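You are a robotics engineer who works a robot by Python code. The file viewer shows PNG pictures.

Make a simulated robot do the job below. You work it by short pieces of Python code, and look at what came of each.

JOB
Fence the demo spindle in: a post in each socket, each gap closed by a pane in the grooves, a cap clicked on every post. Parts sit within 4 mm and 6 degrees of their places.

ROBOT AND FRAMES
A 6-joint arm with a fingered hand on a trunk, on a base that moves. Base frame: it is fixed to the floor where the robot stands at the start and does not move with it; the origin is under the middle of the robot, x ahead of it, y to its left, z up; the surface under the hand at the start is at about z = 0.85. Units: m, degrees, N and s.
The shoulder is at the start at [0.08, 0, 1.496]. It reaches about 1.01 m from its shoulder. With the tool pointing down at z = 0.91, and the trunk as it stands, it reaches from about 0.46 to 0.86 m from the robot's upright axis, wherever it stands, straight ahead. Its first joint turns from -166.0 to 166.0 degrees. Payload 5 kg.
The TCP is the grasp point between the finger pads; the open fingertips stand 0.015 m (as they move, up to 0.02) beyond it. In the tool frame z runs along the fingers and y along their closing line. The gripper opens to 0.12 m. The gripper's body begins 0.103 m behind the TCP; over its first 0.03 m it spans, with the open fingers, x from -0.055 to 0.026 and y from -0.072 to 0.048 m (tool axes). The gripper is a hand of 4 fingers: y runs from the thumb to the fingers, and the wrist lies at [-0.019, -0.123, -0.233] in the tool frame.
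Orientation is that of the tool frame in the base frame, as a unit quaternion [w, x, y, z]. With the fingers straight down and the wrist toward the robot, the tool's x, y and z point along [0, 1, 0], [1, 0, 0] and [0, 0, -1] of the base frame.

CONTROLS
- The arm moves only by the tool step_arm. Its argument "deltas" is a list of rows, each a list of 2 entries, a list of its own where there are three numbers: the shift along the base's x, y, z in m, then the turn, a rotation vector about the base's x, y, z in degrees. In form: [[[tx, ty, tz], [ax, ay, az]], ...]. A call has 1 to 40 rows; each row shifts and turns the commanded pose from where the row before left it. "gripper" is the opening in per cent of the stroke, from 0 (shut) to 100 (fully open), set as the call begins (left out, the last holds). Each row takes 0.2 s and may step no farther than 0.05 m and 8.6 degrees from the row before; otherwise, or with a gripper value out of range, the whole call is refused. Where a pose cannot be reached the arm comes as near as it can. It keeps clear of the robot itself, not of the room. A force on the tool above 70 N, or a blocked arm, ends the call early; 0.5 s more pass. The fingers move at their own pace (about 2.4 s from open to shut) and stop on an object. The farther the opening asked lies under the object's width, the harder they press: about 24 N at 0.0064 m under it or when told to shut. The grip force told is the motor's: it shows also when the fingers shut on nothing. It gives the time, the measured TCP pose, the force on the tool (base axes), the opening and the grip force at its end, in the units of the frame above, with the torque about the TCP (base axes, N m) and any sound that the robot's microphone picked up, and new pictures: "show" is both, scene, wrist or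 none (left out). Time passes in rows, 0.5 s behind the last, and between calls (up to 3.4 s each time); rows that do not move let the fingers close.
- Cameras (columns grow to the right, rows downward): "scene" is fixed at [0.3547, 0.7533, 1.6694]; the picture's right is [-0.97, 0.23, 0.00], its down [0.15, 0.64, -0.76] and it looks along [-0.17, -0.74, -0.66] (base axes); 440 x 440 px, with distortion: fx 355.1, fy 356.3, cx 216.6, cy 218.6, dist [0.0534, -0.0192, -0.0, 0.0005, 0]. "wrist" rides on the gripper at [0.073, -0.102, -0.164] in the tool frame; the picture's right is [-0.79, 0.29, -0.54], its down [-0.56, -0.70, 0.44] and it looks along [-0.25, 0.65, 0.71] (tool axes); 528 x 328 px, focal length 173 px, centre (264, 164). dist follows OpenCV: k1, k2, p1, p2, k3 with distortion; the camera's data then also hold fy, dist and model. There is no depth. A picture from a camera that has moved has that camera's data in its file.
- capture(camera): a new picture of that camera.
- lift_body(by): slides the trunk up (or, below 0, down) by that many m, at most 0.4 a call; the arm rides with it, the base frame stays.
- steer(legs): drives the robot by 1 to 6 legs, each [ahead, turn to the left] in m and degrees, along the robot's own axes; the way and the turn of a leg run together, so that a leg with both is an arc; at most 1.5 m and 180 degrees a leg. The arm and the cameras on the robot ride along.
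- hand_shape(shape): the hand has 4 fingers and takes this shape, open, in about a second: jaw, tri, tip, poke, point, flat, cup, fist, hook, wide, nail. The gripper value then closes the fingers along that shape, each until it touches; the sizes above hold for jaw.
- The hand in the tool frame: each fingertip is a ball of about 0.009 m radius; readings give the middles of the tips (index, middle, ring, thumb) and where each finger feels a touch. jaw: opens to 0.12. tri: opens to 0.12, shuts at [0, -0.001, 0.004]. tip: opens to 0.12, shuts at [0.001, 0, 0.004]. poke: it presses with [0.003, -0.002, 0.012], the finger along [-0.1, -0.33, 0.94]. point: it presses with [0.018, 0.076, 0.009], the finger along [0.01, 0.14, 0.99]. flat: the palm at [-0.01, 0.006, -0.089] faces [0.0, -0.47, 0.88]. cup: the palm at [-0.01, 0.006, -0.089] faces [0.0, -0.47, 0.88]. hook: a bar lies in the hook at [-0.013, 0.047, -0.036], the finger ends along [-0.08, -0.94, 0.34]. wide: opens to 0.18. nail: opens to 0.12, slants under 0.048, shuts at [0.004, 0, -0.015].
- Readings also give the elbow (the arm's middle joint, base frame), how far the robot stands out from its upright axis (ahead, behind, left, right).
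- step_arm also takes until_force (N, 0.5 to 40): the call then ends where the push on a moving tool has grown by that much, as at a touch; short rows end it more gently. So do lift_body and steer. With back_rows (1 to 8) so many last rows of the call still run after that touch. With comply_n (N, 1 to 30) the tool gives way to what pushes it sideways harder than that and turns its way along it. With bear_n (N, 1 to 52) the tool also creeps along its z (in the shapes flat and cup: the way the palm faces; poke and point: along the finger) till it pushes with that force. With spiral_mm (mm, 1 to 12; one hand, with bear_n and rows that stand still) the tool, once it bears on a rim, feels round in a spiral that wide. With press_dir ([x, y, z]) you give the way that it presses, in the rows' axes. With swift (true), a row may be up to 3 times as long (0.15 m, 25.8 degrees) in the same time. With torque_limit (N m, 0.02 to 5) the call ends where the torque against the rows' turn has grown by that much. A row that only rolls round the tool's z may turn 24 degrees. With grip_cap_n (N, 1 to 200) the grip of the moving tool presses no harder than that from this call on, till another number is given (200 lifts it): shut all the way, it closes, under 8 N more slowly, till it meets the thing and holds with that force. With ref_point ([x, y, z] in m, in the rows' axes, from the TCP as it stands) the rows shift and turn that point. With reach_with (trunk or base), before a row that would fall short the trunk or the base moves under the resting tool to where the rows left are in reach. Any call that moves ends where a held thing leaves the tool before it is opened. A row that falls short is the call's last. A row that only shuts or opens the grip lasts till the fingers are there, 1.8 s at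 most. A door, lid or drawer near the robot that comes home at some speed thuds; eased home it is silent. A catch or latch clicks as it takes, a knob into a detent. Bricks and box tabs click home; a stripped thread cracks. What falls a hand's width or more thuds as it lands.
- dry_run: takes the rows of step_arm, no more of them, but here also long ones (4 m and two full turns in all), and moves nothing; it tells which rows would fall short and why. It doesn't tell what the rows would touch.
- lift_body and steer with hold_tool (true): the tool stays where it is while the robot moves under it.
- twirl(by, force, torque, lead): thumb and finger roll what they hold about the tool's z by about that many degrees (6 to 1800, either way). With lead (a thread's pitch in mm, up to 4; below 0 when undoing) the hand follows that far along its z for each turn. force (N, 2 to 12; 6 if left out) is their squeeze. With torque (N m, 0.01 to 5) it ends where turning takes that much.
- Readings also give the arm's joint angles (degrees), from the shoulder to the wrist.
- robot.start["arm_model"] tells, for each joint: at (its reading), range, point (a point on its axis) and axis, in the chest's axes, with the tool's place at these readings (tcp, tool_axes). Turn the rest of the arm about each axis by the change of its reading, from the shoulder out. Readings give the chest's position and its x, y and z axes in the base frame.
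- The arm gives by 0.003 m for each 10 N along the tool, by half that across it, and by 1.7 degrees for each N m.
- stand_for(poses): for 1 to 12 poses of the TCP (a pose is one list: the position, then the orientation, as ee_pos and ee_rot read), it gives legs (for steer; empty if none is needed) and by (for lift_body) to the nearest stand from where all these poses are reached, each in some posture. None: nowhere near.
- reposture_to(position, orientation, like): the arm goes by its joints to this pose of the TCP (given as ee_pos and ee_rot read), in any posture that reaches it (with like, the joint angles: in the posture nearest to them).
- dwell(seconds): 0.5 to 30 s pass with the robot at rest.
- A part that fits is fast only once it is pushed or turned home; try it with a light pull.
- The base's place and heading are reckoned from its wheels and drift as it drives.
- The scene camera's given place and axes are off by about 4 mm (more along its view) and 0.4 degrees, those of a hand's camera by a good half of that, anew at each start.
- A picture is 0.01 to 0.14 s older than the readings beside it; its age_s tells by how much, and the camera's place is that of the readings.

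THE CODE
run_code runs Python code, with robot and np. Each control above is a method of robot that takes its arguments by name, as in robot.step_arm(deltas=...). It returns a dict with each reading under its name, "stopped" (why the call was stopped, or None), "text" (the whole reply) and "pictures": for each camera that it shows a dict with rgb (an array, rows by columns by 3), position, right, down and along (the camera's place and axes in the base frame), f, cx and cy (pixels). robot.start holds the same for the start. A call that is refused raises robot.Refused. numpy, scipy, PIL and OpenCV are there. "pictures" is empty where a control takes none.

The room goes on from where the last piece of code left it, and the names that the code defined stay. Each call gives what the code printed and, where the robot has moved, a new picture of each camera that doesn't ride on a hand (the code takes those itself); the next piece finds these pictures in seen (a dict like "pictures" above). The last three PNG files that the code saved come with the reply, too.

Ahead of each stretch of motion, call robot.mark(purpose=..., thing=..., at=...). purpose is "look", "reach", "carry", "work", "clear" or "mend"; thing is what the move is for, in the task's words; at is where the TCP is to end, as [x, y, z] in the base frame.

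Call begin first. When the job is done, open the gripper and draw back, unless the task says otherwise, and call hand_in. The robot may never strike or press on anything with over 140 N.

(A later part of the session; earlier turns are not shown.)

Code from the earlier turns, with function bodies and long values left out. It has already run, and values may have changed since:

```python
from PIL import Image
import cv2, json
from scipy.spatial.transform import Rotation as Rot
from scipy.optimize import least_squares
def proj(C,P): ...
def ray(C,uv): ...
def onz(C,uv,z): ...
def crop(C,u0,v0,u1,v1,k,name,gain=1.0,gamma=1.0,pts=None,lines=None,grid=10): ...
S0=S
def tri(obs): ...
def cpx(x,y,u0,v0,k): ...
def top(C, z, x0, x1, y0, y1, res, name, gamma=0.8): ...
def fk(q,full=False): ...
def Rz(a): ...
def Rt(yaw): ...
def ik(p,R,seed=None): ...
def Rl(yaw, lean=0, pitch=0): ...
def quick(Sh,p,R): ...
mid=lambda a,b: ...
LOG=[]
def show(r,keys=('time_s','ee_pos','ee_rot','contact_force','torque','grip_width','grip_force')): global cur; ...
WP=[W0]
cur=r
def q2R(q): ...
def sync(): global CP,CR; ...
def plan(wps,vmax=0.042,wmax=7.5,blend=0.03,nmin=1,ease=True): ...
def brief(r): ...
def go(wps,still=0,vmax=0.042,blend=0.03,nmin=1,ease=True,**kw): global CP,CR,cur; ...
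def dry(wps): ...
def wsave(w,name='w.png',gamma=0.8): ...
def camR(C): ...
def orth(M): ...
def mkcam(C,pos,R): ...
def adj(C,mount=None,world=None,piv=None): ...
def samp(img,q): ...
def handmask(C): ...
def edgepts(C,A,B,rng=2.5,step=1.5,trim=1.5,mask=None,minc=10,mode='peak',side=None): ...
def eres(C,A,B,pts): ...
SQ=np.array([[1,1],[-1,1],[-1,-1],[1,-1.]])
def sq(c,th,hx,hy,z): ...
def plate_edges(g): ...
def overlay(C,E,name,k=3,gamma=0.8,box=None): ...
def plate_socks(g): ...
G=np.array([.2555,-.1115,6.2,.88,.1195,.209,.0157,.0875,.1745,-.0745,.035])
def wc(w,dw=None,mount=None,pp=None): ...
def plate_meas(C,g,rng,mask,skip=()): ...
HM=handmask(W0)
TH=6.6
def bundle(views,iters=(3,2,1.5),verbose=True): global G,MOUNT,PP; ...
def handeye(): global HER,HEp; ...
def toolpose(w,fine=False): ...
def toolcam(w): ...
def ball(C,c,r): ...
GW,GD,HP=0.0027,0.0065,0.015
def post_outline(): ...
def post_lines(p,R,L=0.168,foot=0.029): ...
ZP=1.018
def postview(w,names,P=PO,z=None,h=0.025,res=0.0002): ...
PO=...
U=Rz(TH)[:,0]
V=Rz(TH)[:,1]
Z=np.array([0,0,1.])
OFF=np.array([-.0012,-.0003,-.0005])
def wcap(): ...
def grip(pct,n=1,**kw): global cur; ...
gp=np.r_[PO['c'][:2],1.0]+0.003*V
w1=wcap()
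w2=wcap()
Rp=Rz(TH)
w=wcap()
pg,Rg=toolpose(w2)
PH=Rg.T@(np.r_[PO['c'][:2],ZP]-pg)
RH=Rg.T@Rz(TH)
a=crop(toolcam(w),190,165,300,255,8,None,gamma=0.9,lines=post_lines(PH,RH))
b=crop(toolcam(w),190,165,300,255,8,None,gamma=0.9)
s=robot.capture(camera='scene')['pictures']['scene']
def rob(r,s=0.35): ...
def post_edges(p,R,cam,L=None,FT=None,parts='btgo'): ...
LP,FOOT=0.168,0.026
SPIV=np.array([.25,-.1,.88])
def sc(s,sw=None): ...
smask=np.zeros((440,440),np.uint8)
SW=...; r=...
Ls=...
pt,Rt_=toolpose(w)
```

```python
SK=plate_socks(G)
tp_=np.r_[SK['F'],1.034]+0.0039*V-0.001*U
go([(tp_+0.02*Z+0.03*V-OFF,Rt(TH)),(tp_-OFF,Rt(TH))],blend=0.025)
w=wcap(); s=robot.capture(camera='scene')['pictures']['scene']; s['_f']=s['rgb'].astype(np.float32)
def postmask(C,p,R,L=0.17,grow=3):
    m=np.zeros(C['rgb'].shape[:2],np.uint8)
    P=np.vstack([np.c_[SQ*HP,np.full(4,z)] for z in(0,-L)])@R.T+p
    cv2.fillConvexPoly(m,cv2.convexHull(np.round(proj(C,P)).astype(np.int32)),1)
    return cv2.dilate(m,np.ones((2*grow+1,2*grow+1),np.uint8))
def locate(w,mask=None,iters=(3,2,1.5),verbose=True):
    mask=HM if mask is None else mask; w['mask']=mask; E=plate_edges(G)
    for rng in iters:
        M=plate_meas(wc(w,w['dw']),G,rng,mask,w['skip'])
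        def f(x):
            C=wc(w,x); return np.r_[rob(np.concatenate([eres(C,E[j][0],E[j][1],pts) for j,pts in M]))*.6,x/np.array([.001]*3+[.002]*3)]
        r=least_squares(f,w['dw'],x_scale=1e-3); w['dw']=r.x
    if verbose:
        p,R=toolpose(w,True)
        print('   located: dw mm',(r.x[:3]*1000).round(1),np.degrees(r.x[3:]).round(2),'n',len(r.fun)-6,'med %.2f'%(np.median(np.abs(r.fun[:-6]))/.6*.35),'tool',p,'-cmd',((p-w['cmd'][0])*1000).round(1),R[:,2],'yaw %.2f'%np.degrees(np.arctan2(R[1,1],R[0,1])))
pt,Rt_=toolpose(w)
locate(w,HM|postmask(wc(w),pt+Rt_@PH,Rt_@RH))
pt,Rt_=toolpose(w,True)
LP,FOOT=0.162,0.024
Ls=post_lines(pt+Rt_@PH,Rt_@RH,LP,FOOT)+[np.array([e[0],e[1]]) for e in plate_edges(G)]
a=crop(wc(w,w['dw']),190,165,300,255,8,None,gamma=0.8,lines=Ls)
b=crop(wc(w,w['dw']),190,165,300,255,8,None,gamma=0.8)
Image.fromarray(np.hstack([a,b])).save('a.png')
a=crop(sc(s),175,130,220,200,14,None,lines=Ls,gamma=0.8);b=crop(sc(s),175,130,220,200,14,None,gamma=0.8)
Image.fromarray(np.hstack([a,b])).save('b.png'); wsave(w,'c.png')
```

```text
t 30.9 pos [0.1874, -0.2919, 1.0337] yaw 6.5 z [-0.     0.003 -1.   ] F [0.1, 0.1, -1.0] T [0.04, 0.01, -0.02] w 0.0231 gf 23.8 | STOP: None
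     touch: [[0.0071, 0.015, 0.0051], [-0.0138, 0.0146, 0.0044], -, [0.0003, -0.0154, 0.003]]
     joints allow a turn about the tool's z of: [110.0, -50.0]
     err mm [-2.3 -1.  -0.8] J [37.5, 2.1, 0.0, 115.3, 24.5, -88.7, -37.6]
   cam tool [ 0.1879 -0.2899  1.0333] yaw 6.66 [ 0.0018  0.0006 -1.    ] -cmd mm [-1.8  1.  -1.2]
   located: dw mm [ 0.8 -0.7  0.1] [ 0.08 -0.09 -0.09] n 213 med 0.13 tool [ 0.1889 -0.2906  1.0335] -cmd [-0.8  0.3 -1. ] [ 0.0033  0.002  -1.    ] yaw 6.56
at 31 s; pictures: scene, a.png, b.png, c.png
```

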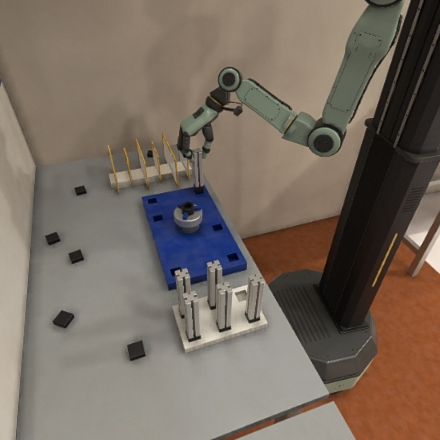

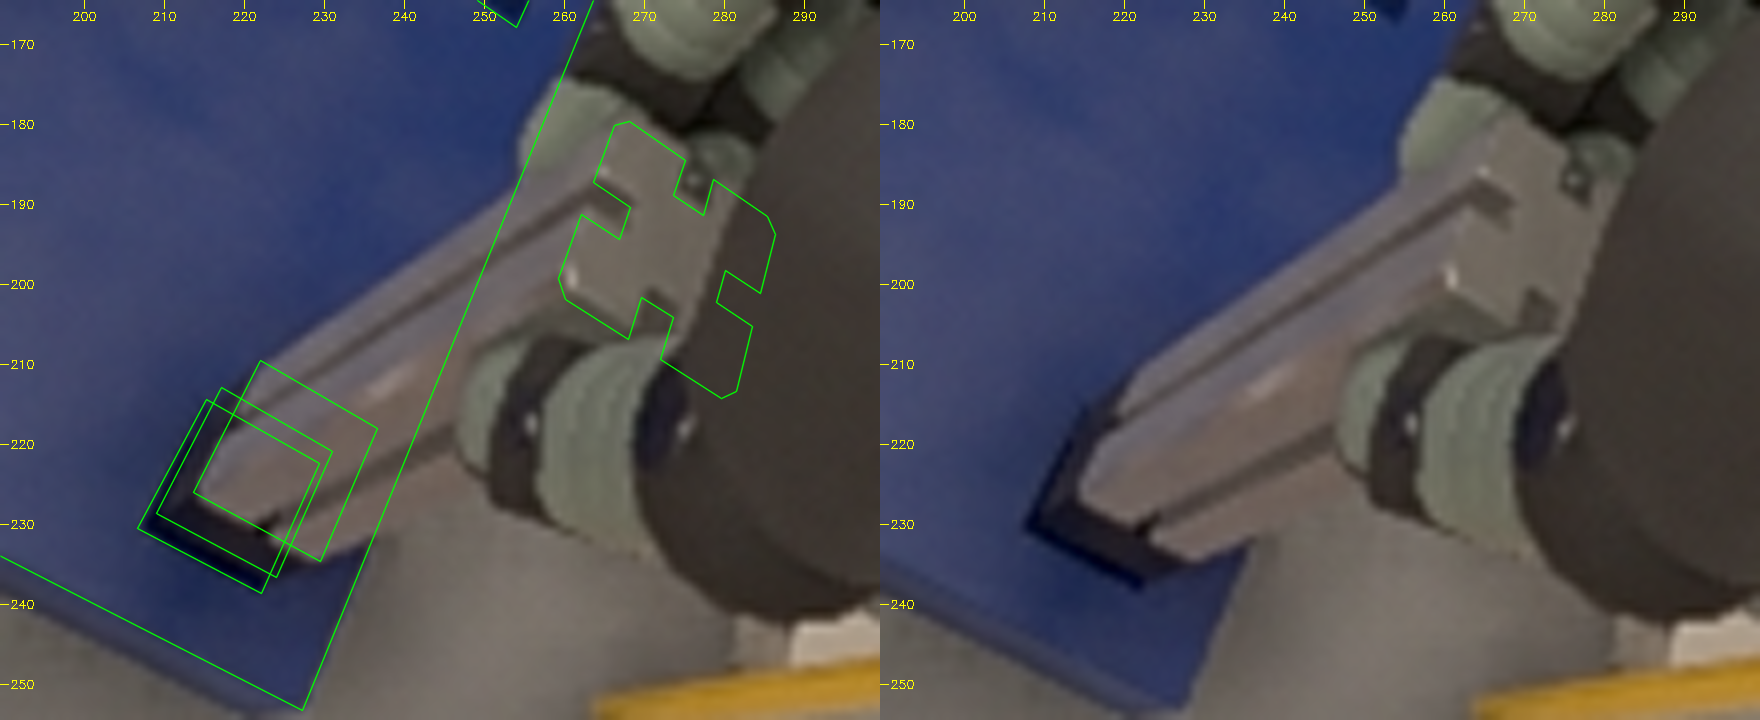

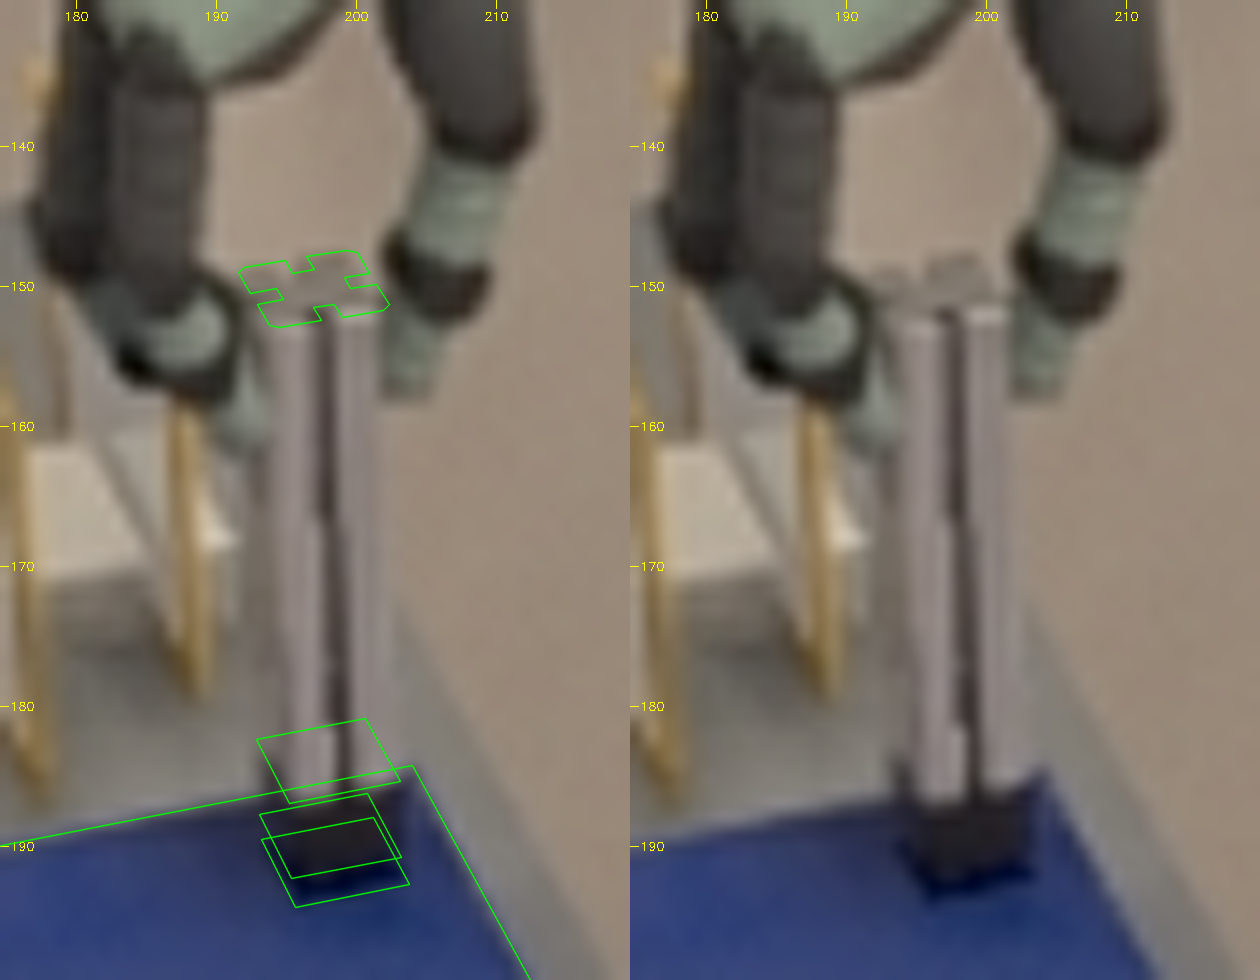

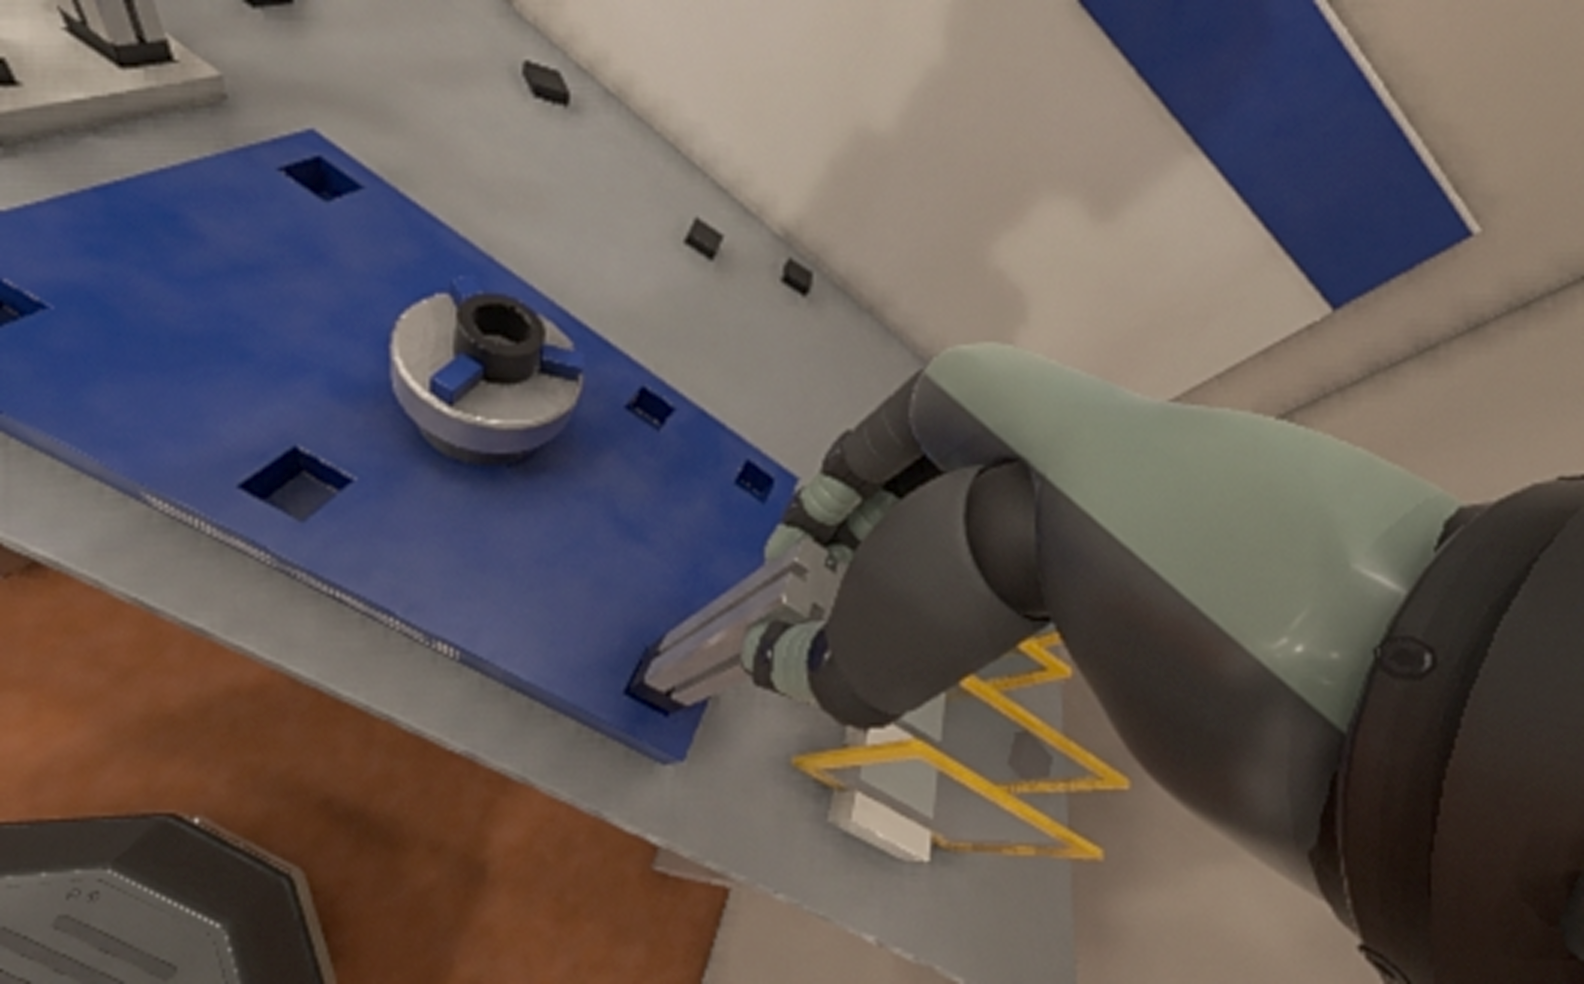

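```python
RC=0.0025; AL=0.138   # corner radius, length of the metal part
def post_edges(p,R,cam,parts='tgso'):
    c=R.T@(cam-p); E=[]
    for k in range(4):
        Q=Rz(90*k); cl=Q.T@c
        vis=cl[0]>HP+0.02
        if vis:
            if 't' in parts:
                E.append((Q@[HP,-HP+RC,-AL],Q@[HP,-GW,-AL],'t%d'%k)); E.append((Q@[HP,GW,-AL],Q@[HP,HP-RC,-AL],'t%d'%k))
            if 'g' in parts:
                s=np.sign(cl[1]); E.append((Q@[HP,s*GW,-AL+.006],Q@[HP,s*GW,-.004],'g%d'%k))
            if 'b' in parts: E.append((Q@[HP,-HP,-LP],Q@[HP,HP,-LP],'b%d'%k))
        if 'o' in parts:
            E.append((Q@[HP,-HP+RC,0],Q@[HP,-GW,0],'o%d'%k)); E.append((Q@[HP,GW,0],Q@[HP,HP-RC,0],'o%d'%k))
    if 's' in parts:
        t=np.linspace(0,2*np.pi,360,endpoint=False); o=np.c_[np.cos(t),np.sin(t)]; o=np.sign(o)*(HP-RC)+o*RC
        d=o-c[:2]; d0=-c[:2]; ang=np.arctan2(d0[0]*d[:,1]-d0[1]*d[:,0],d@d0)
        for i in(ang.argmin(),ang.argmax()): E.append((np.r_[o[i],-AL+.004],np.r_[o[i],-.004],'s'))
    return E
gm=np.zeros((328,528),np.uint8)
cv2.fillPoly(gm,[np.array([(243,212),(250,203),(274,203),(279,186),(300,150),(528,150),(528,328),(300,260),(245,230)])],1)
def fitpost(w,s,PH0,RH0,name='a.png',sparts='tgs',smask=None,wmask=None):
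    pt,Rt_=toolpose(w,True); Cw=wc(w,w['dw']); x=np.zeros(6)
    def pose(x): return pt+Rt_@(PH0+x[:3]),Rt_@Rot.from_rotvec(x[3:]).as_matrix()@RH0
    views=[(Cw,gm if wmask is None else wmask,'tgso',1.0)]+([(sc(s),smask,sparts,0.8)] if s is not None else [])
    for rng in (3,2,1.3):
        p,R=pose(x); M=[]
        for C,m,parts,wt in views:
            for A,B,n in post_edges(p,R,C['position'],parts):
                pts=edgepts(C,p+R@A,p+R@B,rng=rng if n[0]!='g' else min(rng,2),mask=m,trim=1.0,step=1.0 if n[0] in'to' else 2.5,minc=5,mode='peak' if n[0] in 'ts' else 'near')
                if len(pts)>=2: M.append((C,A,B,pts,wt,n))
        def f(x,split=False):
            p,R=pose(x); rs=[eres(C,p+R@A,p+R@B,pts) for C,A,B,pts,wt,n in M]
            if split: return rs
            return np.r_[np.concatenate([rob(r)*m[4]*np.sqrt(3/max(3,len(r))) for r,m in zip(rs,M)]),x/np.array([.0015,.001,.0006,.03,.03,.03])]
        r=least_squares(f,x,x_scale=[1e-3]*3+[1e-2]*3); x=r.x
    p,R=pose(x); print('   dx mm',(x[:3]*1000).round(1),'rot',np.degrees(x[3:]).round(2))
    print('   ',' '.join('%s%s:%.1f'%('S' if 'dist' in m[0] else '',m[5],np.median(rr)) for m,rr in zip(M,f(x,True))))
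    foot=p-R[:,2]*LP; yaw=np.degrees(np.arctan2(R[1,0],R[0,0]))
    print('    top',p,'foot',foot,'axis',R[:,2],'yaw %.2f'%yaw)
    if name:
        ims=[]
        for C,m,parts,wt in views:
            Ls=post_lines(p,R,LP,LP-AL)+[np.array([p+R@A,p+R@B]) for A,B,n in post_edges(p,R,C['position'],'gs')]
            if 'dist' in C:
                u,v=proj(C,p-R[:,2]*.08)[0].astype(int); ims.append(crop(C,u-20,v-36,u+20,v+36,10,None,gamma=0.8,lines=Ls))
            else: ims.append(crop(C,195,165,295,255,8,None,gamma=0.8,lines=Ls))
        Image.fromarray(np.hstack(ims)).save(name)
    return p,R,Rt_.T@(p-pt),Rt_.T@R
p,R,PH1,RH1=fitpost(w,s,PH,RH); print(SK['F'])
p_,R_,_,_=fitpost(w,None,PH,RH,name=None)
locate(w2,HM|postmask(wc(w2),np.r_[PO['c'][:2],ZP],Rz(TH)))
p_,R_,_,_=fitpost(w2,None,PH,RH,name='b.png'); print(PO['c'])
```

```text
dx mm [ 0.1  1.4 -0.3] rot [ 1.05 -0.1   0.28]
    o0:0.4 t1:-0.0 t1:0.1 g1:0.2 o1:0.0 o1:0.1 t2:-0.0 t2:0.1 g2:0.1 o2:0.1 s:-0.1 s:-0.0 Sg0:0.8 Sg1:-0.5 Ss:-0.6 Ss:-0.3
    top [ 0.1916 -0.2941  1.0514] foot [ 0.1895 -0.2948  0.8894] axis [0.0134 0.0042 0.9999] yaw 6.45
[ 0.1899 -0.2949]
   dx mm [ 0.2  1.2 -0.5] rot [ 1.01 -0.11  0.24]
    o0:0.4 t1:-0.0 t1:0.1 g1:0.2 o1:0.0 o1:0.1 t2:-0.0 t2:0.1 g2:0.0 o2:0.1 s:-0.1 s:-0.0
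    top [ 0.1914 -0.294   1.0516] foot [ 0.1894 -0.2947  0.8897] axis [0.0128 0.0044 0.9999] yaw 6.50
   located: dw mm [ 0.1  0.4 -0.2] [ 0.07 -0.01  0.  ] n 76 med 0.18 tool [0.1556 0.1887 1.0001] -cmd [-2.2  1.1 -0.4] [-0.0011  0.0037 -1.    ] yaw 6.44
   dx mm [-0.4  2.1 -0.4] rot [1.1 0.3 0.1]
    o0:-0.1 t1:0.2 t1:0.0 g1:-0.0 o1:-0.0 o1:-0.0 t2:-0.1 t2:-0.0 g2:0.1 o2:-0.3 s:0.1 s:-0.0
    top [0.1592 0.1847 1.0181] foot [0.156  0.1854 0.8561] axis [ 0.0195 -0.0042  0.9998] yaw 6.51
[0.157, 0.1843, 6.6]
at 31 s; pictures: a.png, b.png
```

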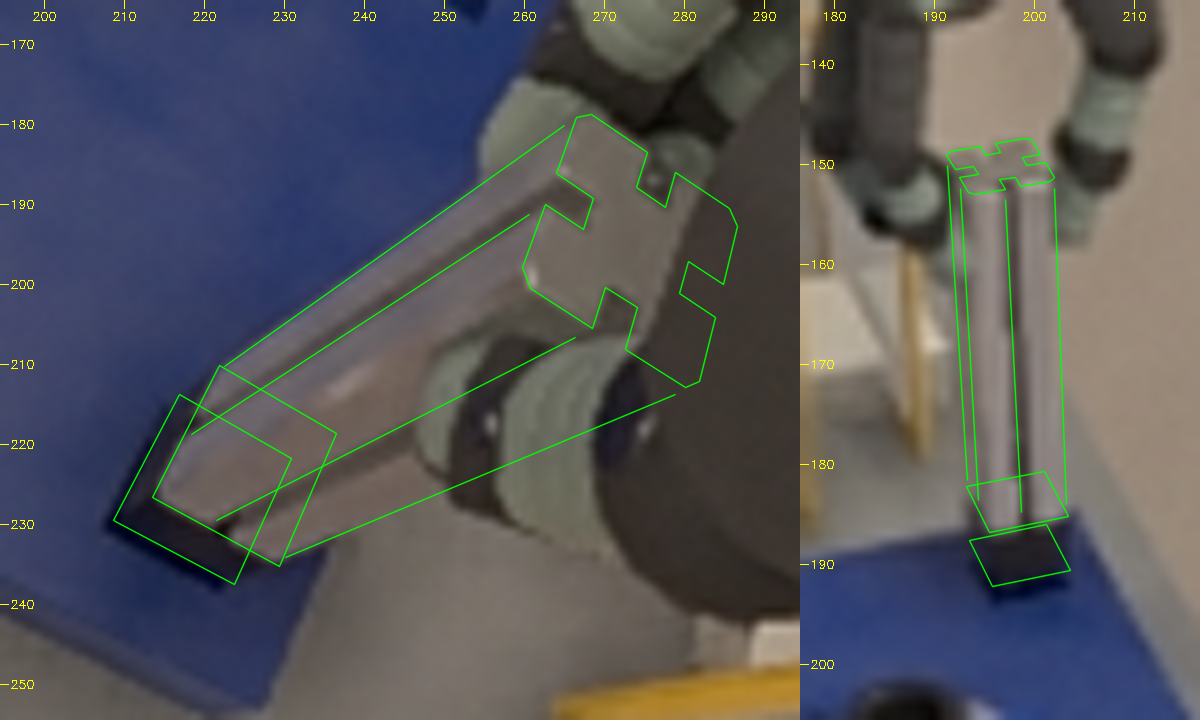

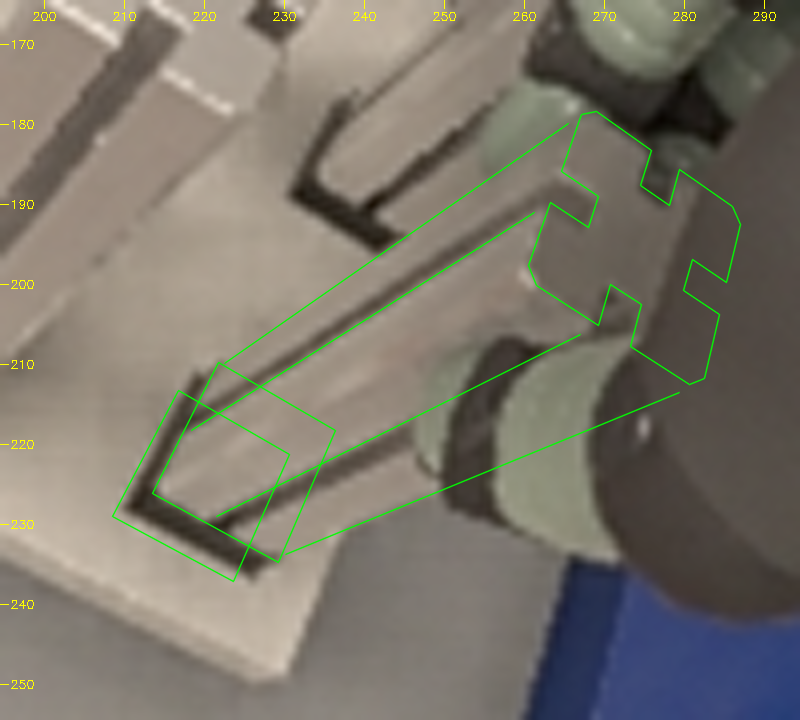

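```python
def hidden(cam,P,boxes):
    """is the point P hidden from cam by one of the boxes (centre,R,half)?"""
    for c,R,h in boxes:
        o=R.T@(cam-c); d=R.T@(P-cam); d=np.where(np.abs(d)<1e-9,1e-9,d)
        t1=(-h-o)/d;t2=(h-o)/d; a=np.minimum(t1,t2).max(); b=np.maximum(t1,t2).min()
        if a<b and 0<a<1: return True
    return False
def pbox(xy,g=0.003): return (np.r_[xy[:2],0.94],Rz(TH),np.array([.015+g,.015+g,.079+g]))
grid=dict(c=(0,0),b=(1,0),a=(2,0),f=(0,1),e=(1,1),d=(2,1))
views=[WP[3],WP[4],WP[5],w1]
locate(w1,HM|postmask(wc(w1),np.r_[PO['c'][:2],ZP],Rz(TH)))
X=np.array([.157,.1843,6.6,1.018,.139,.015,.0027,.08,.07])
def setx(x):
    global AL,HP,GW
    AL,HP,GW=x[4:7]
    return {n:np.r_[x[:2]+Rz(x[2])[:2,:2]@(np.array(g)*x[7:9]),x[3]] for n,g in grid.items()},Rz(x[2])
for rng in (2,1.5):
    Ps,R=setx(X); M=[]; PM=[]
    for vi,v in enumerate(views):
        C=wc(v,v['dw']); PM.append(plate_meas(C,G,1.5,v.get('mask',HM)))
        for n,p in Ps.items():
            bx=[pbox(q) for m,q in Ps.items() if m!=n]
            for j,(A,B,nm) in enumerate(post_edges(p,R,C['position'])):
                a,b=p+R@A,p+R@B
                pts=edgepts(C,a,b,rng=rng,mask=HM,trim=1.0,step=1.0 if nm[0] in'to' else 2.5,minc=6,mode='peak' if nm[0] in 'ts' else 'near')
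                pts=[q for q in pts if not hidden(C['position'],a+q[0]*(b-a),bx)]
                if len(pts)>=2: M.append((vi,n,j,pts,nm))
    E0=plate_edges(G)
    def f(x,split=False):
        Ps,R=setx(x); Cs=[wc(v,x[9+6*i:15+6*i]) for i,v in enumerate(views)]
        Es={(vi,n):post_edges(Ps[n],R,Cs[vi]['position']) for vi,n in {(m[0],m[1]) for m in M}}
        rs=[eres(Cs[vi],Ps[n]+R@Es[vi,n][j][0],Ps[n]+R@Es[vi,n][j][1],pts) for vi,n,j,pts,nm in M]
        if split: return rs
        pl=[rob(eres(Cs[i],E0[j][0],E0[j][1],pts))*.6 for i in range(len(views)) for j,pts in PM[i]]
        return np.r_[np.concatenate([rob(r)*np.sqrt(3/max(3,len(r))) for r in rs]),np.concatenate(pl),x[9:]/np.tile([.001]*3+[.002]*3,len(views))]
    r=least_squares(f,np.r_[X,np.concatenate([v['dw'] for v in views])],x_scale=np.r_[1e-3,1e-3,.1,[1e-3]*(6+6*len(views))],max_nfev=8)
    X=r.x[:9]
    for i,v in enumerate(views): v['dw']=r.x[9+6*i:15+6*i].copy()
print(X.round(5)); print([v['dw'] for v in views]); rs=f(r.x,True); print(np.median(np.abs(np.concatenate(rs))))
Ps,R=setx(X); print(Ps)
```

```text
located: dw mm [ 0.   0.4 -0.2] [ 0.06 -0.01 -0.  ] n 78 med 0.21 tool [0.1554 0.1882 1.0001] -cmd [-2.5  0.6 -0.4] [-0.0028  0.0027 -1.    ] yaw 6.41
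[0.1566 0.1845 6.6313 1.0174 0.1386 0.0149 0.0025 0.0801 0.0702]
[array([-0.0003, -0.0002, -0.0002,  0.0008,  0.0017,  0.0001]), array([ 0.0005, -0.0004,  0.0003,  0.0008, -0.0008, -0.0003]), array([ 0.    , -0.0003,  0.0009,  0.0017,  0.0003, -0.0003]), array([ 0.0007,  0.0002, -0.0008,  0.0003,  0.001 , -0.0003])]
0.16728707397260706
{'c': array([0.1566, 0.1846, 1.0174]), 'b': array([0.2362, 0.1938, 1.0174]), 'a': array([0.3157, 0.203 , 1.0174]), 'f': array([0.1485, 0.2543, 1.0174]), 'e': array([0.2281, 0.2635, 1.0174]), 'd': array([0.3076, 0.2728, 1.0174])}
at 31 s; pictures: none, as the robot has not moved
```

```python
PO={n:[p[0],p[1],6.63] for n,p in Ps.items()}; ZP=1.0174; LP=0.1626
for v in (w1,w2):
    if v is w2: v['dw']=w1['dw'].copy(); locate(v,v['mask'])
    pg,Rg=toolpose(v,True); PH=Rg.T@(np.r_[PO['c'][:2],ZP]-pg); RH=Rg.T@Rz(TH); print('PH',PH)
    fitpost(v,None,PH,RH,name=None)
p,R,PH1,RH1=fitpost(w,s,PH,RH,sparts='ts'); print(SK['F'],PH1)
```

```text
PH [-0.0033  0.0004 -0.018 ]
   dx mm [-0.2  0.5 -0.2] rot [0.24 0.16 0.18]
    o0:-0.0 t1:-0.0 t1:-0.0 g1:-0.0 o1:-0.1 o1:-0.1 t2:-0.1 t2:0.1 g2:-0.0 s:0.0 s:-0.2
    top [0.1572 0.1844 1.0176] foot [0.1564 0.1847 0.855 ] axis [ 0.0044 -0.0023  1.    ] yaw 6.42
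   located: dw mm [ 0.1  0.4 -0.2] [ 0.07 -0.01  0.  ] n 76 med 0.18 tool [0.1556 0.1887 1.0001] -cmd [-2.2  1.1 -0.4] [-0.0011  0.0037 -1.    ] yaw 6.44
PH [-0.0041  0.0005 -0.0173]
   dx mm [-0.2  2.5 -0.6] rot [0.98 0.38 0.51]
    o0:-0.1 t1:0.2 t1:-0.0 g1:0.0 o1:-0.4 o1:0.1 t2:-0.0 t2:-0.1 g2:0.1 o2:-0.3 s:0.2 s:-0.1
    top [0.1591 0.1846 1.018 ] foot [0.1562 0.1854 0.8554] axis [ 0.0178 -0.0047  0.9998] yaw 6.09
   dx mm [ 0.3  1.8 -0.5] rot [0.97 0.   0.24]
    o0:0.5 t1:-0.0 t1:0.1 g1:0.2 o1:-0.0 o1:0.1 t2:-0.0 t2:0.1 g2:-0.0 o2:0.1 s:0.1 s:-0.1 Ss:-0.6 Ss:-0.4
    top [ 0.1916 -0.2942  1.0513] foot [ 0.1896 -0.2948  0.8887] axis [0.0123 0.0036 0.9999] yaw 6.48
[ 0.1899 -0.2949] [-0.0039  0.0024 -0.0178]
at 31 s; pictures: a.png
```

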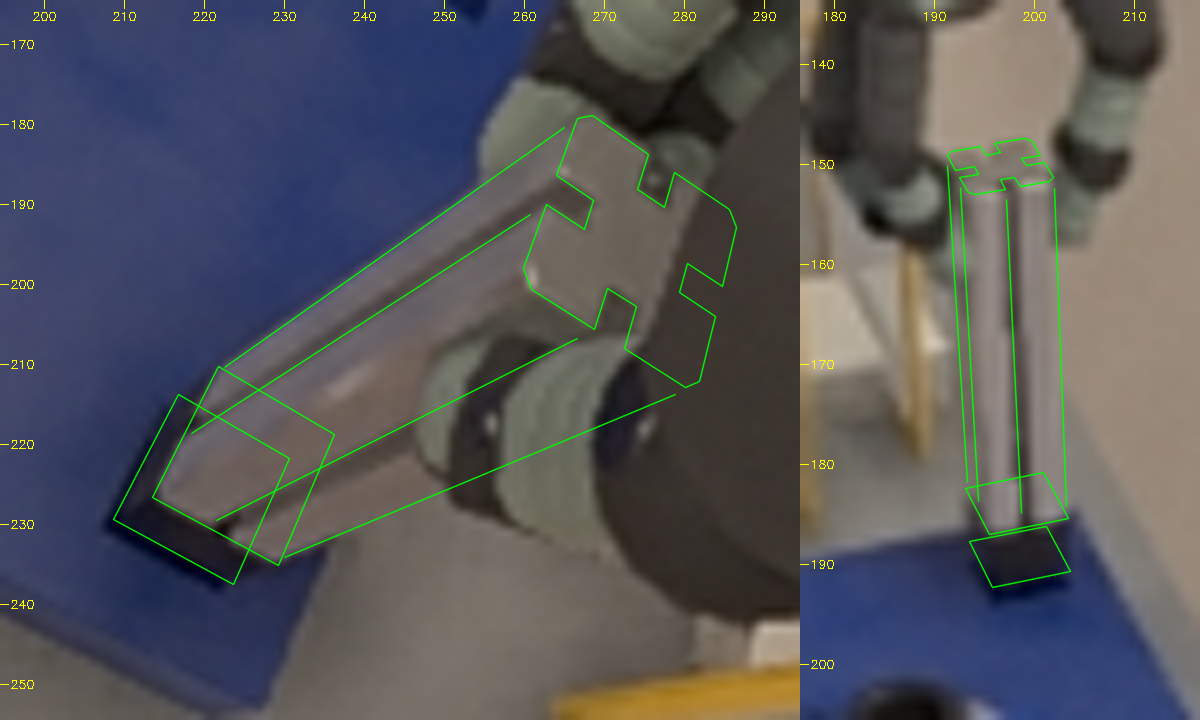

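```python
def corrected(pnow,Rnow,ptar,Rtar):
    """commanded tool pose that takes a held part from (pnow,Rnow) to (ptar,Rtar)"""
    Q=Rtar@Rnow.T; return ptar+Q@(CP+OFF-pnow)-OFF,Q@CR
RP=Rz(G[2])
foot=p-R[:,2]*LP
c1,R1=corrected(foot,R,np.r_[SK['F'],0.886],RP); print((c1-CP)*1000)
go([(c1,R1),(c1-0.034*Z,R1)],vmax=0.005,blend=0.001,ease=False,until_force=8)
w=wcap(); locate(w,HM|postmask(wc(w),np.r_[SK['F'],ZP+.01],RP))
p,R,_,_=fitpost(w,None,PH1,RH1)
```

```text
[-1.5088 -0.677  -2.7191]
t 32.7 pos [0.1877, -0.2902, 1.0002] yaw 6.6 z [ 0.013  0.002 -1.   ] F [0.1, 1.5, 5.8] T [0.06, 0.05, 0.01] w 0.0233 gf 24.1 | STOP: None
     touch: [[0.0071, 0.0143, 0.0047], [-0.0149, 0.0149, 0.0051], -, [-0.0004, -0.0152, 0.0033]]
     joints allow a turn about the tool's z of: [120.0, -60.0]
     err mm [-0.5  1.3  2.4] J [37.9, 0.3, 0.0, 111.0, 25.4, -83.0, -40.4]
   cam tool [ 0.1895 -0.2904  1.0009] yaw 6.59 [ 0.0122  0.0043 -0.9999] -cmd mm [1.3 1.1 3.1]
   located: dw mm [-0.8 -0.7 -0.1] [-0.02  0.   -0.03] n 212 med 0.13 tool [ 0.1887 -0.2913  1.0008] -cmd [0.5 0.3 3. ] [ 0.0121  0.0039 -0.9999] yaw 6.57
   dx mm [ 0.3  0.3 -0.4] rot [ 0.53 -0.28 -0.51]
    o0:0.6 t1:0.1 t1:0.0 g1:0.3 o1:0.2 o1:-0.0 t2:-0.2 t2:0.2 g2:-0.0 o2:0.1 s:0.1 s:-0.0
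    top [ 0.1916 -0.2946  1.019 ] foot [ 0.1896 -0.2958  0.8564] axis [0.0121 0.0077 0.9999] yaw 7.00
at 33 s; pictures: scene, a.png
```

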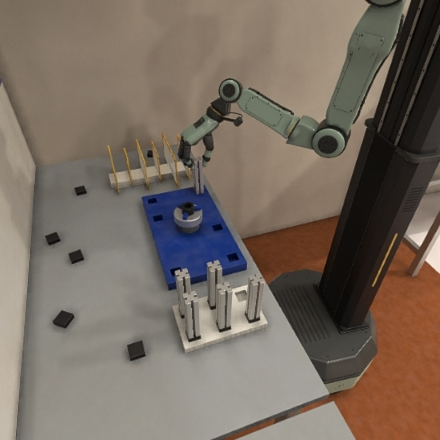

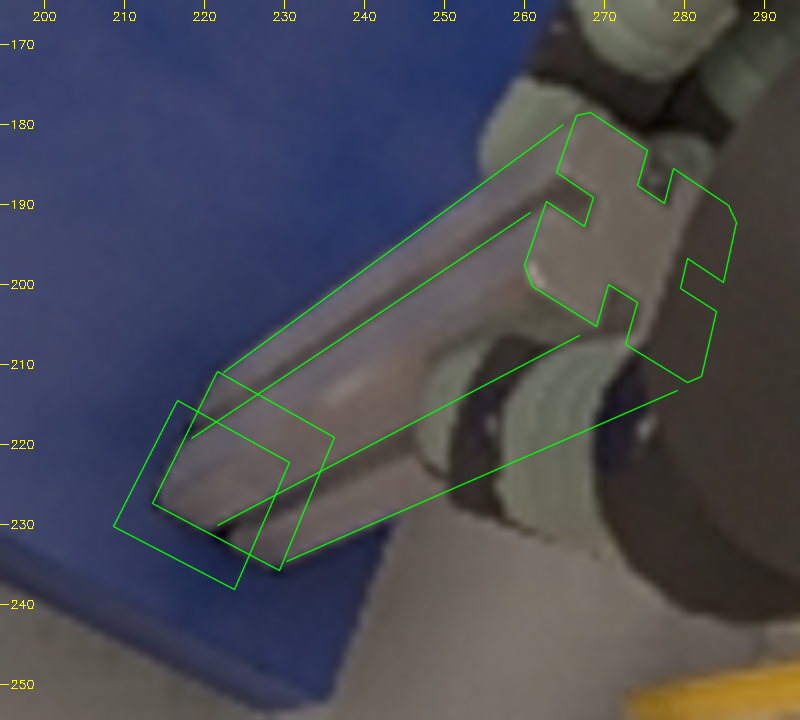

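```python
robot.mark(purpose='work',thing='press the first post home',at=[0.189,-0.291,0.999])
go([(CP-0.003*Z,None)],vmax=0.002,ease=False,still=2)
w=wcap(); locate(w,HM|postmask(wc(w),np.r_[SK['F'],ZP+.01],RP))
p,R,_,_=fitpost(w,None,PH1,RH1)
```

```text
t 33.6 pos [0.1874, -0.2901, 0.9999] yaw 6.6 z [ 0.014  0.001 -1.   ] F [-0.8, 0.8, 9.5] T [0.0, 0.02, 0.02] w 0.0236 gf 23.9 | STOP: None
     mean force: [-1.35, 0.05, 9.64]
     touch: [[0.0066, 0.0141, 0.0059], [-0.0153, 0.0147, 0.0048], -, [0.0002, -0.0152, 0.0021]]
     joints allow a turn about the tool's z of: [120.0, -60.0]
     err mm [-0.8  1.4  5.1] J [37.9, 0.2, 0.0, 111.0, 25.4, -82.7, -40.5]
   cam tool [ 0.1879 -0.2914  0.9991] yaw 6.63 [ 0.0147  0.0014 -0.9999] -cmd mm [-0.2  0.1  4.4]
   located: dw mm [0.3 0.2 0.8] [ 0.05 -0.09 -0.08] n 212 med 0.13 tool [ 0.1884 -0.2913  1.0001] -cmd [0.2 0.3 5.3] [ 0.0162  0.0023 -0.9999] yaw 6.55
   dx mm [-0.   0.4 -0.4] rot [ 0.51 -0.16 -0.02]
    o0:0.7 t1:0.1 t1:-0.1 g1:0.3 o1:-0.1 o1:0.1 t2:-0.0 t2:0.1 g2:-0.0 o2:0.1 s:0.0 s:-0.2
    top [ 0.1913 -0.2948  1.0184] foot [ 0.19   -0.296   0.8558] axis [0.0079 0.007  0.9999] yaw 6.49
at 34 s; pictures: scene, a.png
```

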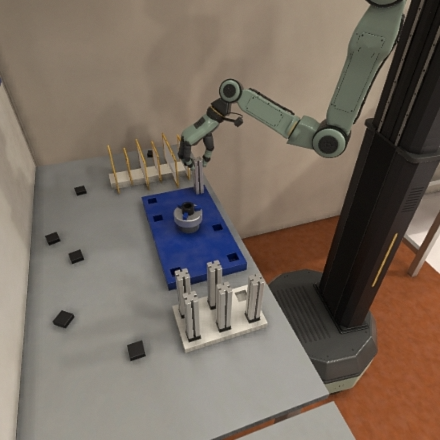

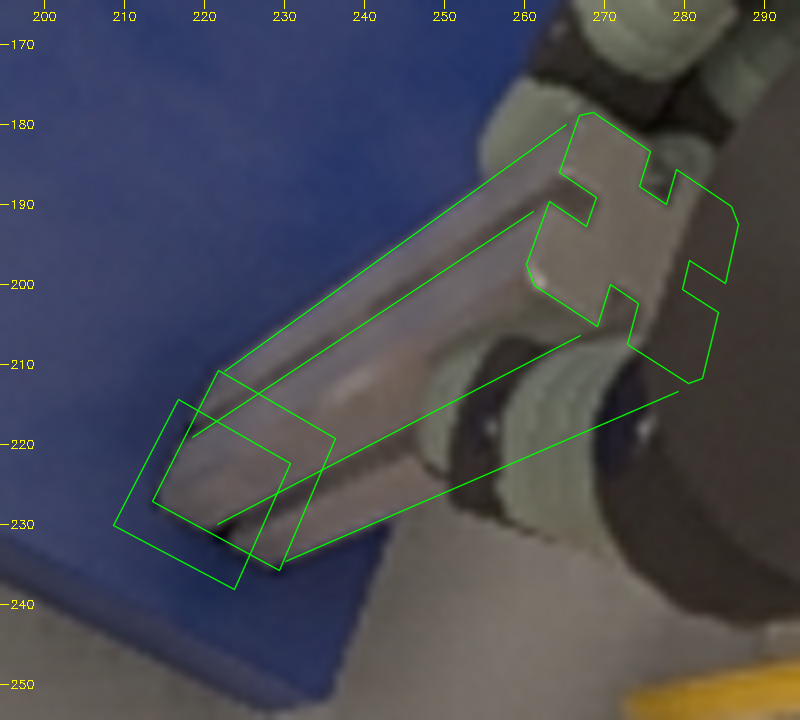

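```python
def gorows(pre,wps,post=(),vmax=0.042,blend=0.03,**kw):
    """pre: explicit rows first (shifts), then a smooth path"""
    global cur,CP,CR
    c0=CP.copy()
    for d in pre: CP=CP+np.array(d)
    rows,p,R=plan(wps,vmax=vmax,blend=blend)
    rows=[[list(map(float,d)),[0,0,0]] for d in pre]+rows+[[list(map(float,d)),[0,0,0]] for d in post]
    for d in post: p=p+np.array(d)
    try: r=robot.step_arm(deltas=rows,**kw)
    except Exception: CP=c0; raise
    cur=r; LOG.append(r)
    if r['stopped']: sync()
    else: CP,CR=p.copy(),R.copy()
    brief(r); print('     err mm',((np.array(r['ee_pos'])-p)*1000).round(1),'J',r['joint angles'])
    return r
TH=6.62; RT=Rt(TH); U=Rz(TH)[:,0];V=Rz(TH)[:,1]
def postgrasp(n): return np.r_[PO[n][:2],1.0]+0.0038*V-0.0015*U
def leave_post_to(n,name):
    g=postgrasp(n)-np.array([-.0018,.0004,-.0004])
    robot.mark(purpose='clear',thing='the set post',at=(CP+0.05*Z).tolist())
    up=np.r_[CP[:2],1.035]
    gorows([0.002*Z,0.002*Z],[(up,RT)],vmax=0.02,gripper=38)
    robot.mark(purpose='reach',thing=name,at=g.tolist())
    d=g-CP; d[2]=0; d/=np.linalg.norm(d)
    go([(np.r_[CP[:2],1.07]+0.03*d,RT),(np.r_[g[:2],1.075],RT),(np.r_[g[:2],1.03],RT)],blend=0.025)
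    return g
g=leave_post_to('a','second post')
w=wcap(); locate(w)
Ls=[];
for n in 'abdef': Ls+=post_lines(np.r_[PO[n][:2],ZP],RP,LP,LP-AL)[:1]
C=wc(w,w['dw']); pt,Rt_=toolpose(w,True); print('post in tool',Rt_.T@(np.r_[PO['a'][:2],ZP]-pt))
crop(C,130,130,330,300,6,'a.png',gamma=0.9,lines=Ls);
```

```text
t 35.2 pos [0.1866, -0.2917, 1.0329] yaw 6.5 z [ 0.003 -0.003 -1.   ] F [-0.1, 0.2, -0.5] T [-0.03, 0.0, 0.0] w 0.045 gf 0.1 | STOP: None
     joints allow a turn about the tool's z of: [110.0, -50.0]
     err mm [-1.6 -0.2 -2.1] J [37.6, 1.8, 0.0, 115.5, 24.4, -88.6, -37.7]
t 38.6 pos [0.3141, 0.2069, 1.0284] yaw 6.5 z [ 0.003 -0.003 -1.   ] F [0.3, 1.1, 0.3] T [0.02, 0.04, 0.04] w 0.045 gf 0.1 | STOP: None
     joints allow a turn about the tool's z of: [100.0, -130.0]
     err mm [-1.5  0.7 -1.6] J [-32.2, 19.7, 0.0, 90.6, -16.1, -76.8, 25.3]
   cam tool [0.3155 0.2082 1.0292] yaw 6.59 [ 0.0014 -0.0011 -1.    ] -cmd mm [-0.1  1.9 -0.8]
   located: dw mm [-0.4 -0.2 -0.2] [ 0.03  0.03 -0.  ] n 85 med 0.18 tool [0.315 0.208 1.029] -cmd [-0.6  1.8 -1. ] [ 0.0009 -0.0006 -1.    ] yaw 6.58
post in tool [-0.005   0.0001  0.0116]
at 39 s; pictures: scene, a.png
```

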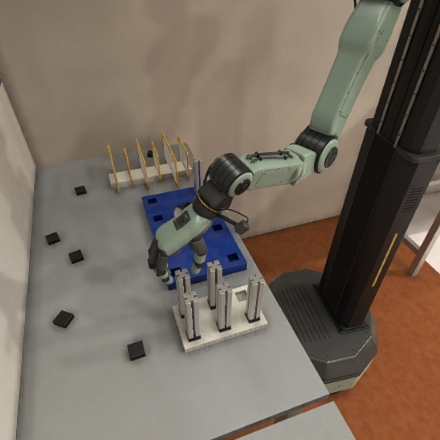

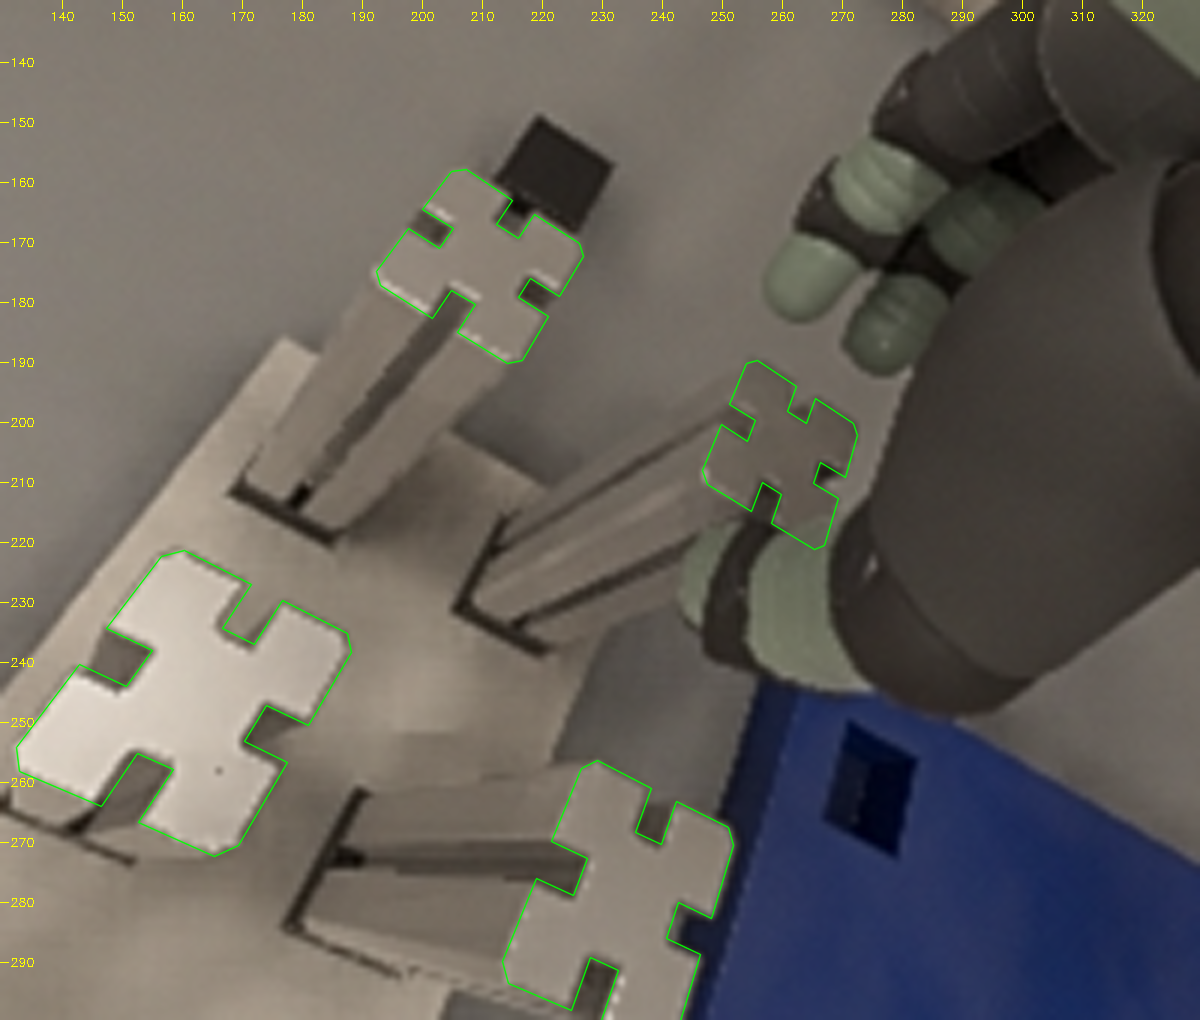

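```python
def take_post(n,k,name,via=()):
    global PH,RH,w,s,p,R,PH1,RH1
    w=WP[-1]; pt,Rt_=toolpose(w,True)
    tgt=CP+(postgrasp(n)-pt)
    go([(np.r_[tgt[:2],CP[2]-0.008],RT),(tgt,RT)],vmax=0.015,blend=0.004)
    r=grip(10)
    if not 0.02<r['grip_width']<0.027: print('BAD GRIP'); return False
    PH=np.array([-.0038,.0017,-.0177]); RH=RT.T@RP
    tp_=np.r_[SK[k],1.034]+0.0038*V-0.0015*U
    robot.mark(purpose='carry',thing=name,at=np.r_[tp_[:2],1.0].tolist())
    r=go([(CP+0.03*Z,None)],vmax=0.012)
    if r['stopped'] or abs(r['contact_force'][2])>5: print('CHECK'); return False
    last=np.r_[via[-1],0] if len(via) else CP
    d=last-tp_; d[2]=0; d/=np.linalg.norm(d)
    go([(np.r_[CP[:2],1.06],RT)]+[(np.r_[v,1.06],RT) for v in via]+[(tp_+0.022*Z+0.02*d-OFF,RT),(tp_-OFF,RT)],blend=0.02)
    w=wcap(); s=robot.capture(camera='scene')['pictures']['scene']; s['_f']=s['rgb'].astype(np.float32)
    pt,Rt_=toolpose(w); m=HM|postmask(wc(w),pt+Rt_@PH,Rt_@RH)
    for q in DONE: m=m|postmask(wc(w),np.r_[SK[q],ZP],RP,L=0.14)
    for q in LEFT:
        if q!=n: m=m|postmask(wc(w),np.r_[PO[q][:2],ZP],RP,L=0.15)
    locate(w,m)
    p,R,PH1,RH1=fitpost(w,s,PH,RH,sparts='t'); print('socket',SK[k],'foot off mm',((p-R[:,2]*LP)[:2]-SK[k])*1000)
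    return True
def postmask(C,p,R,L=0.17,grow=3):
    m=np.zeros(C['rgb'].shape[:2],np.uint8)
    P=np.vstack([np.c_[SQ*HP,np.full(4,z)] for z in np.linspace(0,-L,8)])@R.T+p
    P=P[(P-C['position'])@C['along']>0.03]
    if len(P)<3: return m
    cv2.fillConvexPoly(m,cv2.convexHull(np.round(proj(C,P)).astype(np.int32)),1)
    return cv2.dilate(m,np.ones((2*grow+1,2*grow+1),np.uint8))
DONE=['F']; LEFT=list('abdef')
take_post('a','A','second post to the far right socket')
```

```text
t 39.6 pos [0.3124, 0.2057, 1.0004] yaw 6.5 z [ 0.003 -0.003 -1.   ] F [-0.3, -0.7, -0.2] T [0.04, -0.02, -0.05] w 0.045 gf 0.0 | STOP: None
     joints allow a turn about the tool's z of: [90.0, -120.0]
     err mm [-2.   0.8 -0.6] J [-32.2, 18.6, 0.0, 87.5, -16.4, -72.7, 26.4]
t 41.0 pos [0.3126, 0.2059, 1.0008] yaw 6.5 z [ 0.004 -0.001 -1.   ] F [0.6, -0.5, 1.4] T [0.04, -0.05, -0.01] w 0.0204 gf 23.5 | STOP: None
     mean force: [0.11, 0.03, 0.06]
     touch: [[0.0076, 0.0122, 0.0048], [-0.015, 0.0138, 0.0056], -, [-0.0006, -0.0151, 0.0031]]
     joints allow a turn about the tool's z of: [90.0, -120.0]
     tips [[0.008, 0.0191, 0.005], [-0.014, 0.0201, 0.0052], [-0.0349, 0.0118, 0.0005], [-0.0003, -0.0234, 0.0031]]
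t 42.1 pos [0.3113, 0.2062, 1.0313] yaw 6.5 z [ 0.004 -0.004 -1.   ] F [0.3, -0.3, -1.5] T [0.06, 0.01, -0.01] w 0.0187 gf 24.1 | STOP: None
     touch: [[0.0072, 0.0121, 0.0046], [-0.0138, 0.0125, 0.0051], -, [0.0005, -0.0168, 0.0035]]
     joints allow a turn about the tool's z of: [100.0, -130.0]
     err mm [-3.1  1.3  0.3] J [-32.3, 19.3, 0.0, 91.6, -16.2, -77.2, 25.2]
t 45.2 pos [0.3628, -0.27, 1.0346] yaw 6.5 z [-0.001 -0.001 -1.   ] F [0.5, -0.2, -1.6] T [-0.01, 0.02, -0.02] w 0.0186 gf 23.3 | STOP: None
     touch: [[0.0078, 0.013, 0.0049], [-0.0145, 0.0133, 0.0056], -, [0.0001, -0.0167, 0.0032]]
     joints allow a turn about the tool's z of: [150.0, -90.0]
     err mm [-0.2  0.8  0.1] J [23.9, 21.1, 0.0, 89.3, 17.9, -77.8, -28.5]
   cam tool [ 0.3644 -0.2716  1.0334] yaw 6.64 [ 0.0019  0.0024 -1.    ] -cmd mm [ 1.3 -0.7 -1.1]
   located: dw mm [ 0.   1.4 -1. ] [ 0.04  0.02 -0.06] n 149 med 0.09 tool [ 0.3643 -0.2701  1.0323] -cmd [ 1.3  0.7 -2.2] [ 0.0016  0.0032 -1.    ] yaw 6.57
   dx mm [-0.  -0.7  0.2] rot [ 1.05  0.1  -1.16]
    o0:-0.1 t1:0.0 t1:-0.0 g1:0.2 o1:0.0 o1:0.1 t2:0.1 t2:-0.0 g2:-0.0 s:-0.1 s:-0.1
    top [ 0.3657 -0.2739  1.0498] foot [ 0.3629 -0.2735  0.8872] axis [ 0.0169 -0.0026  0.9999] yaw 7.74
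socket [ 0.3637 -0.2747] foot off mm [-0.8015  1.2796]
at 45 s; pictures: scene, a.png
```

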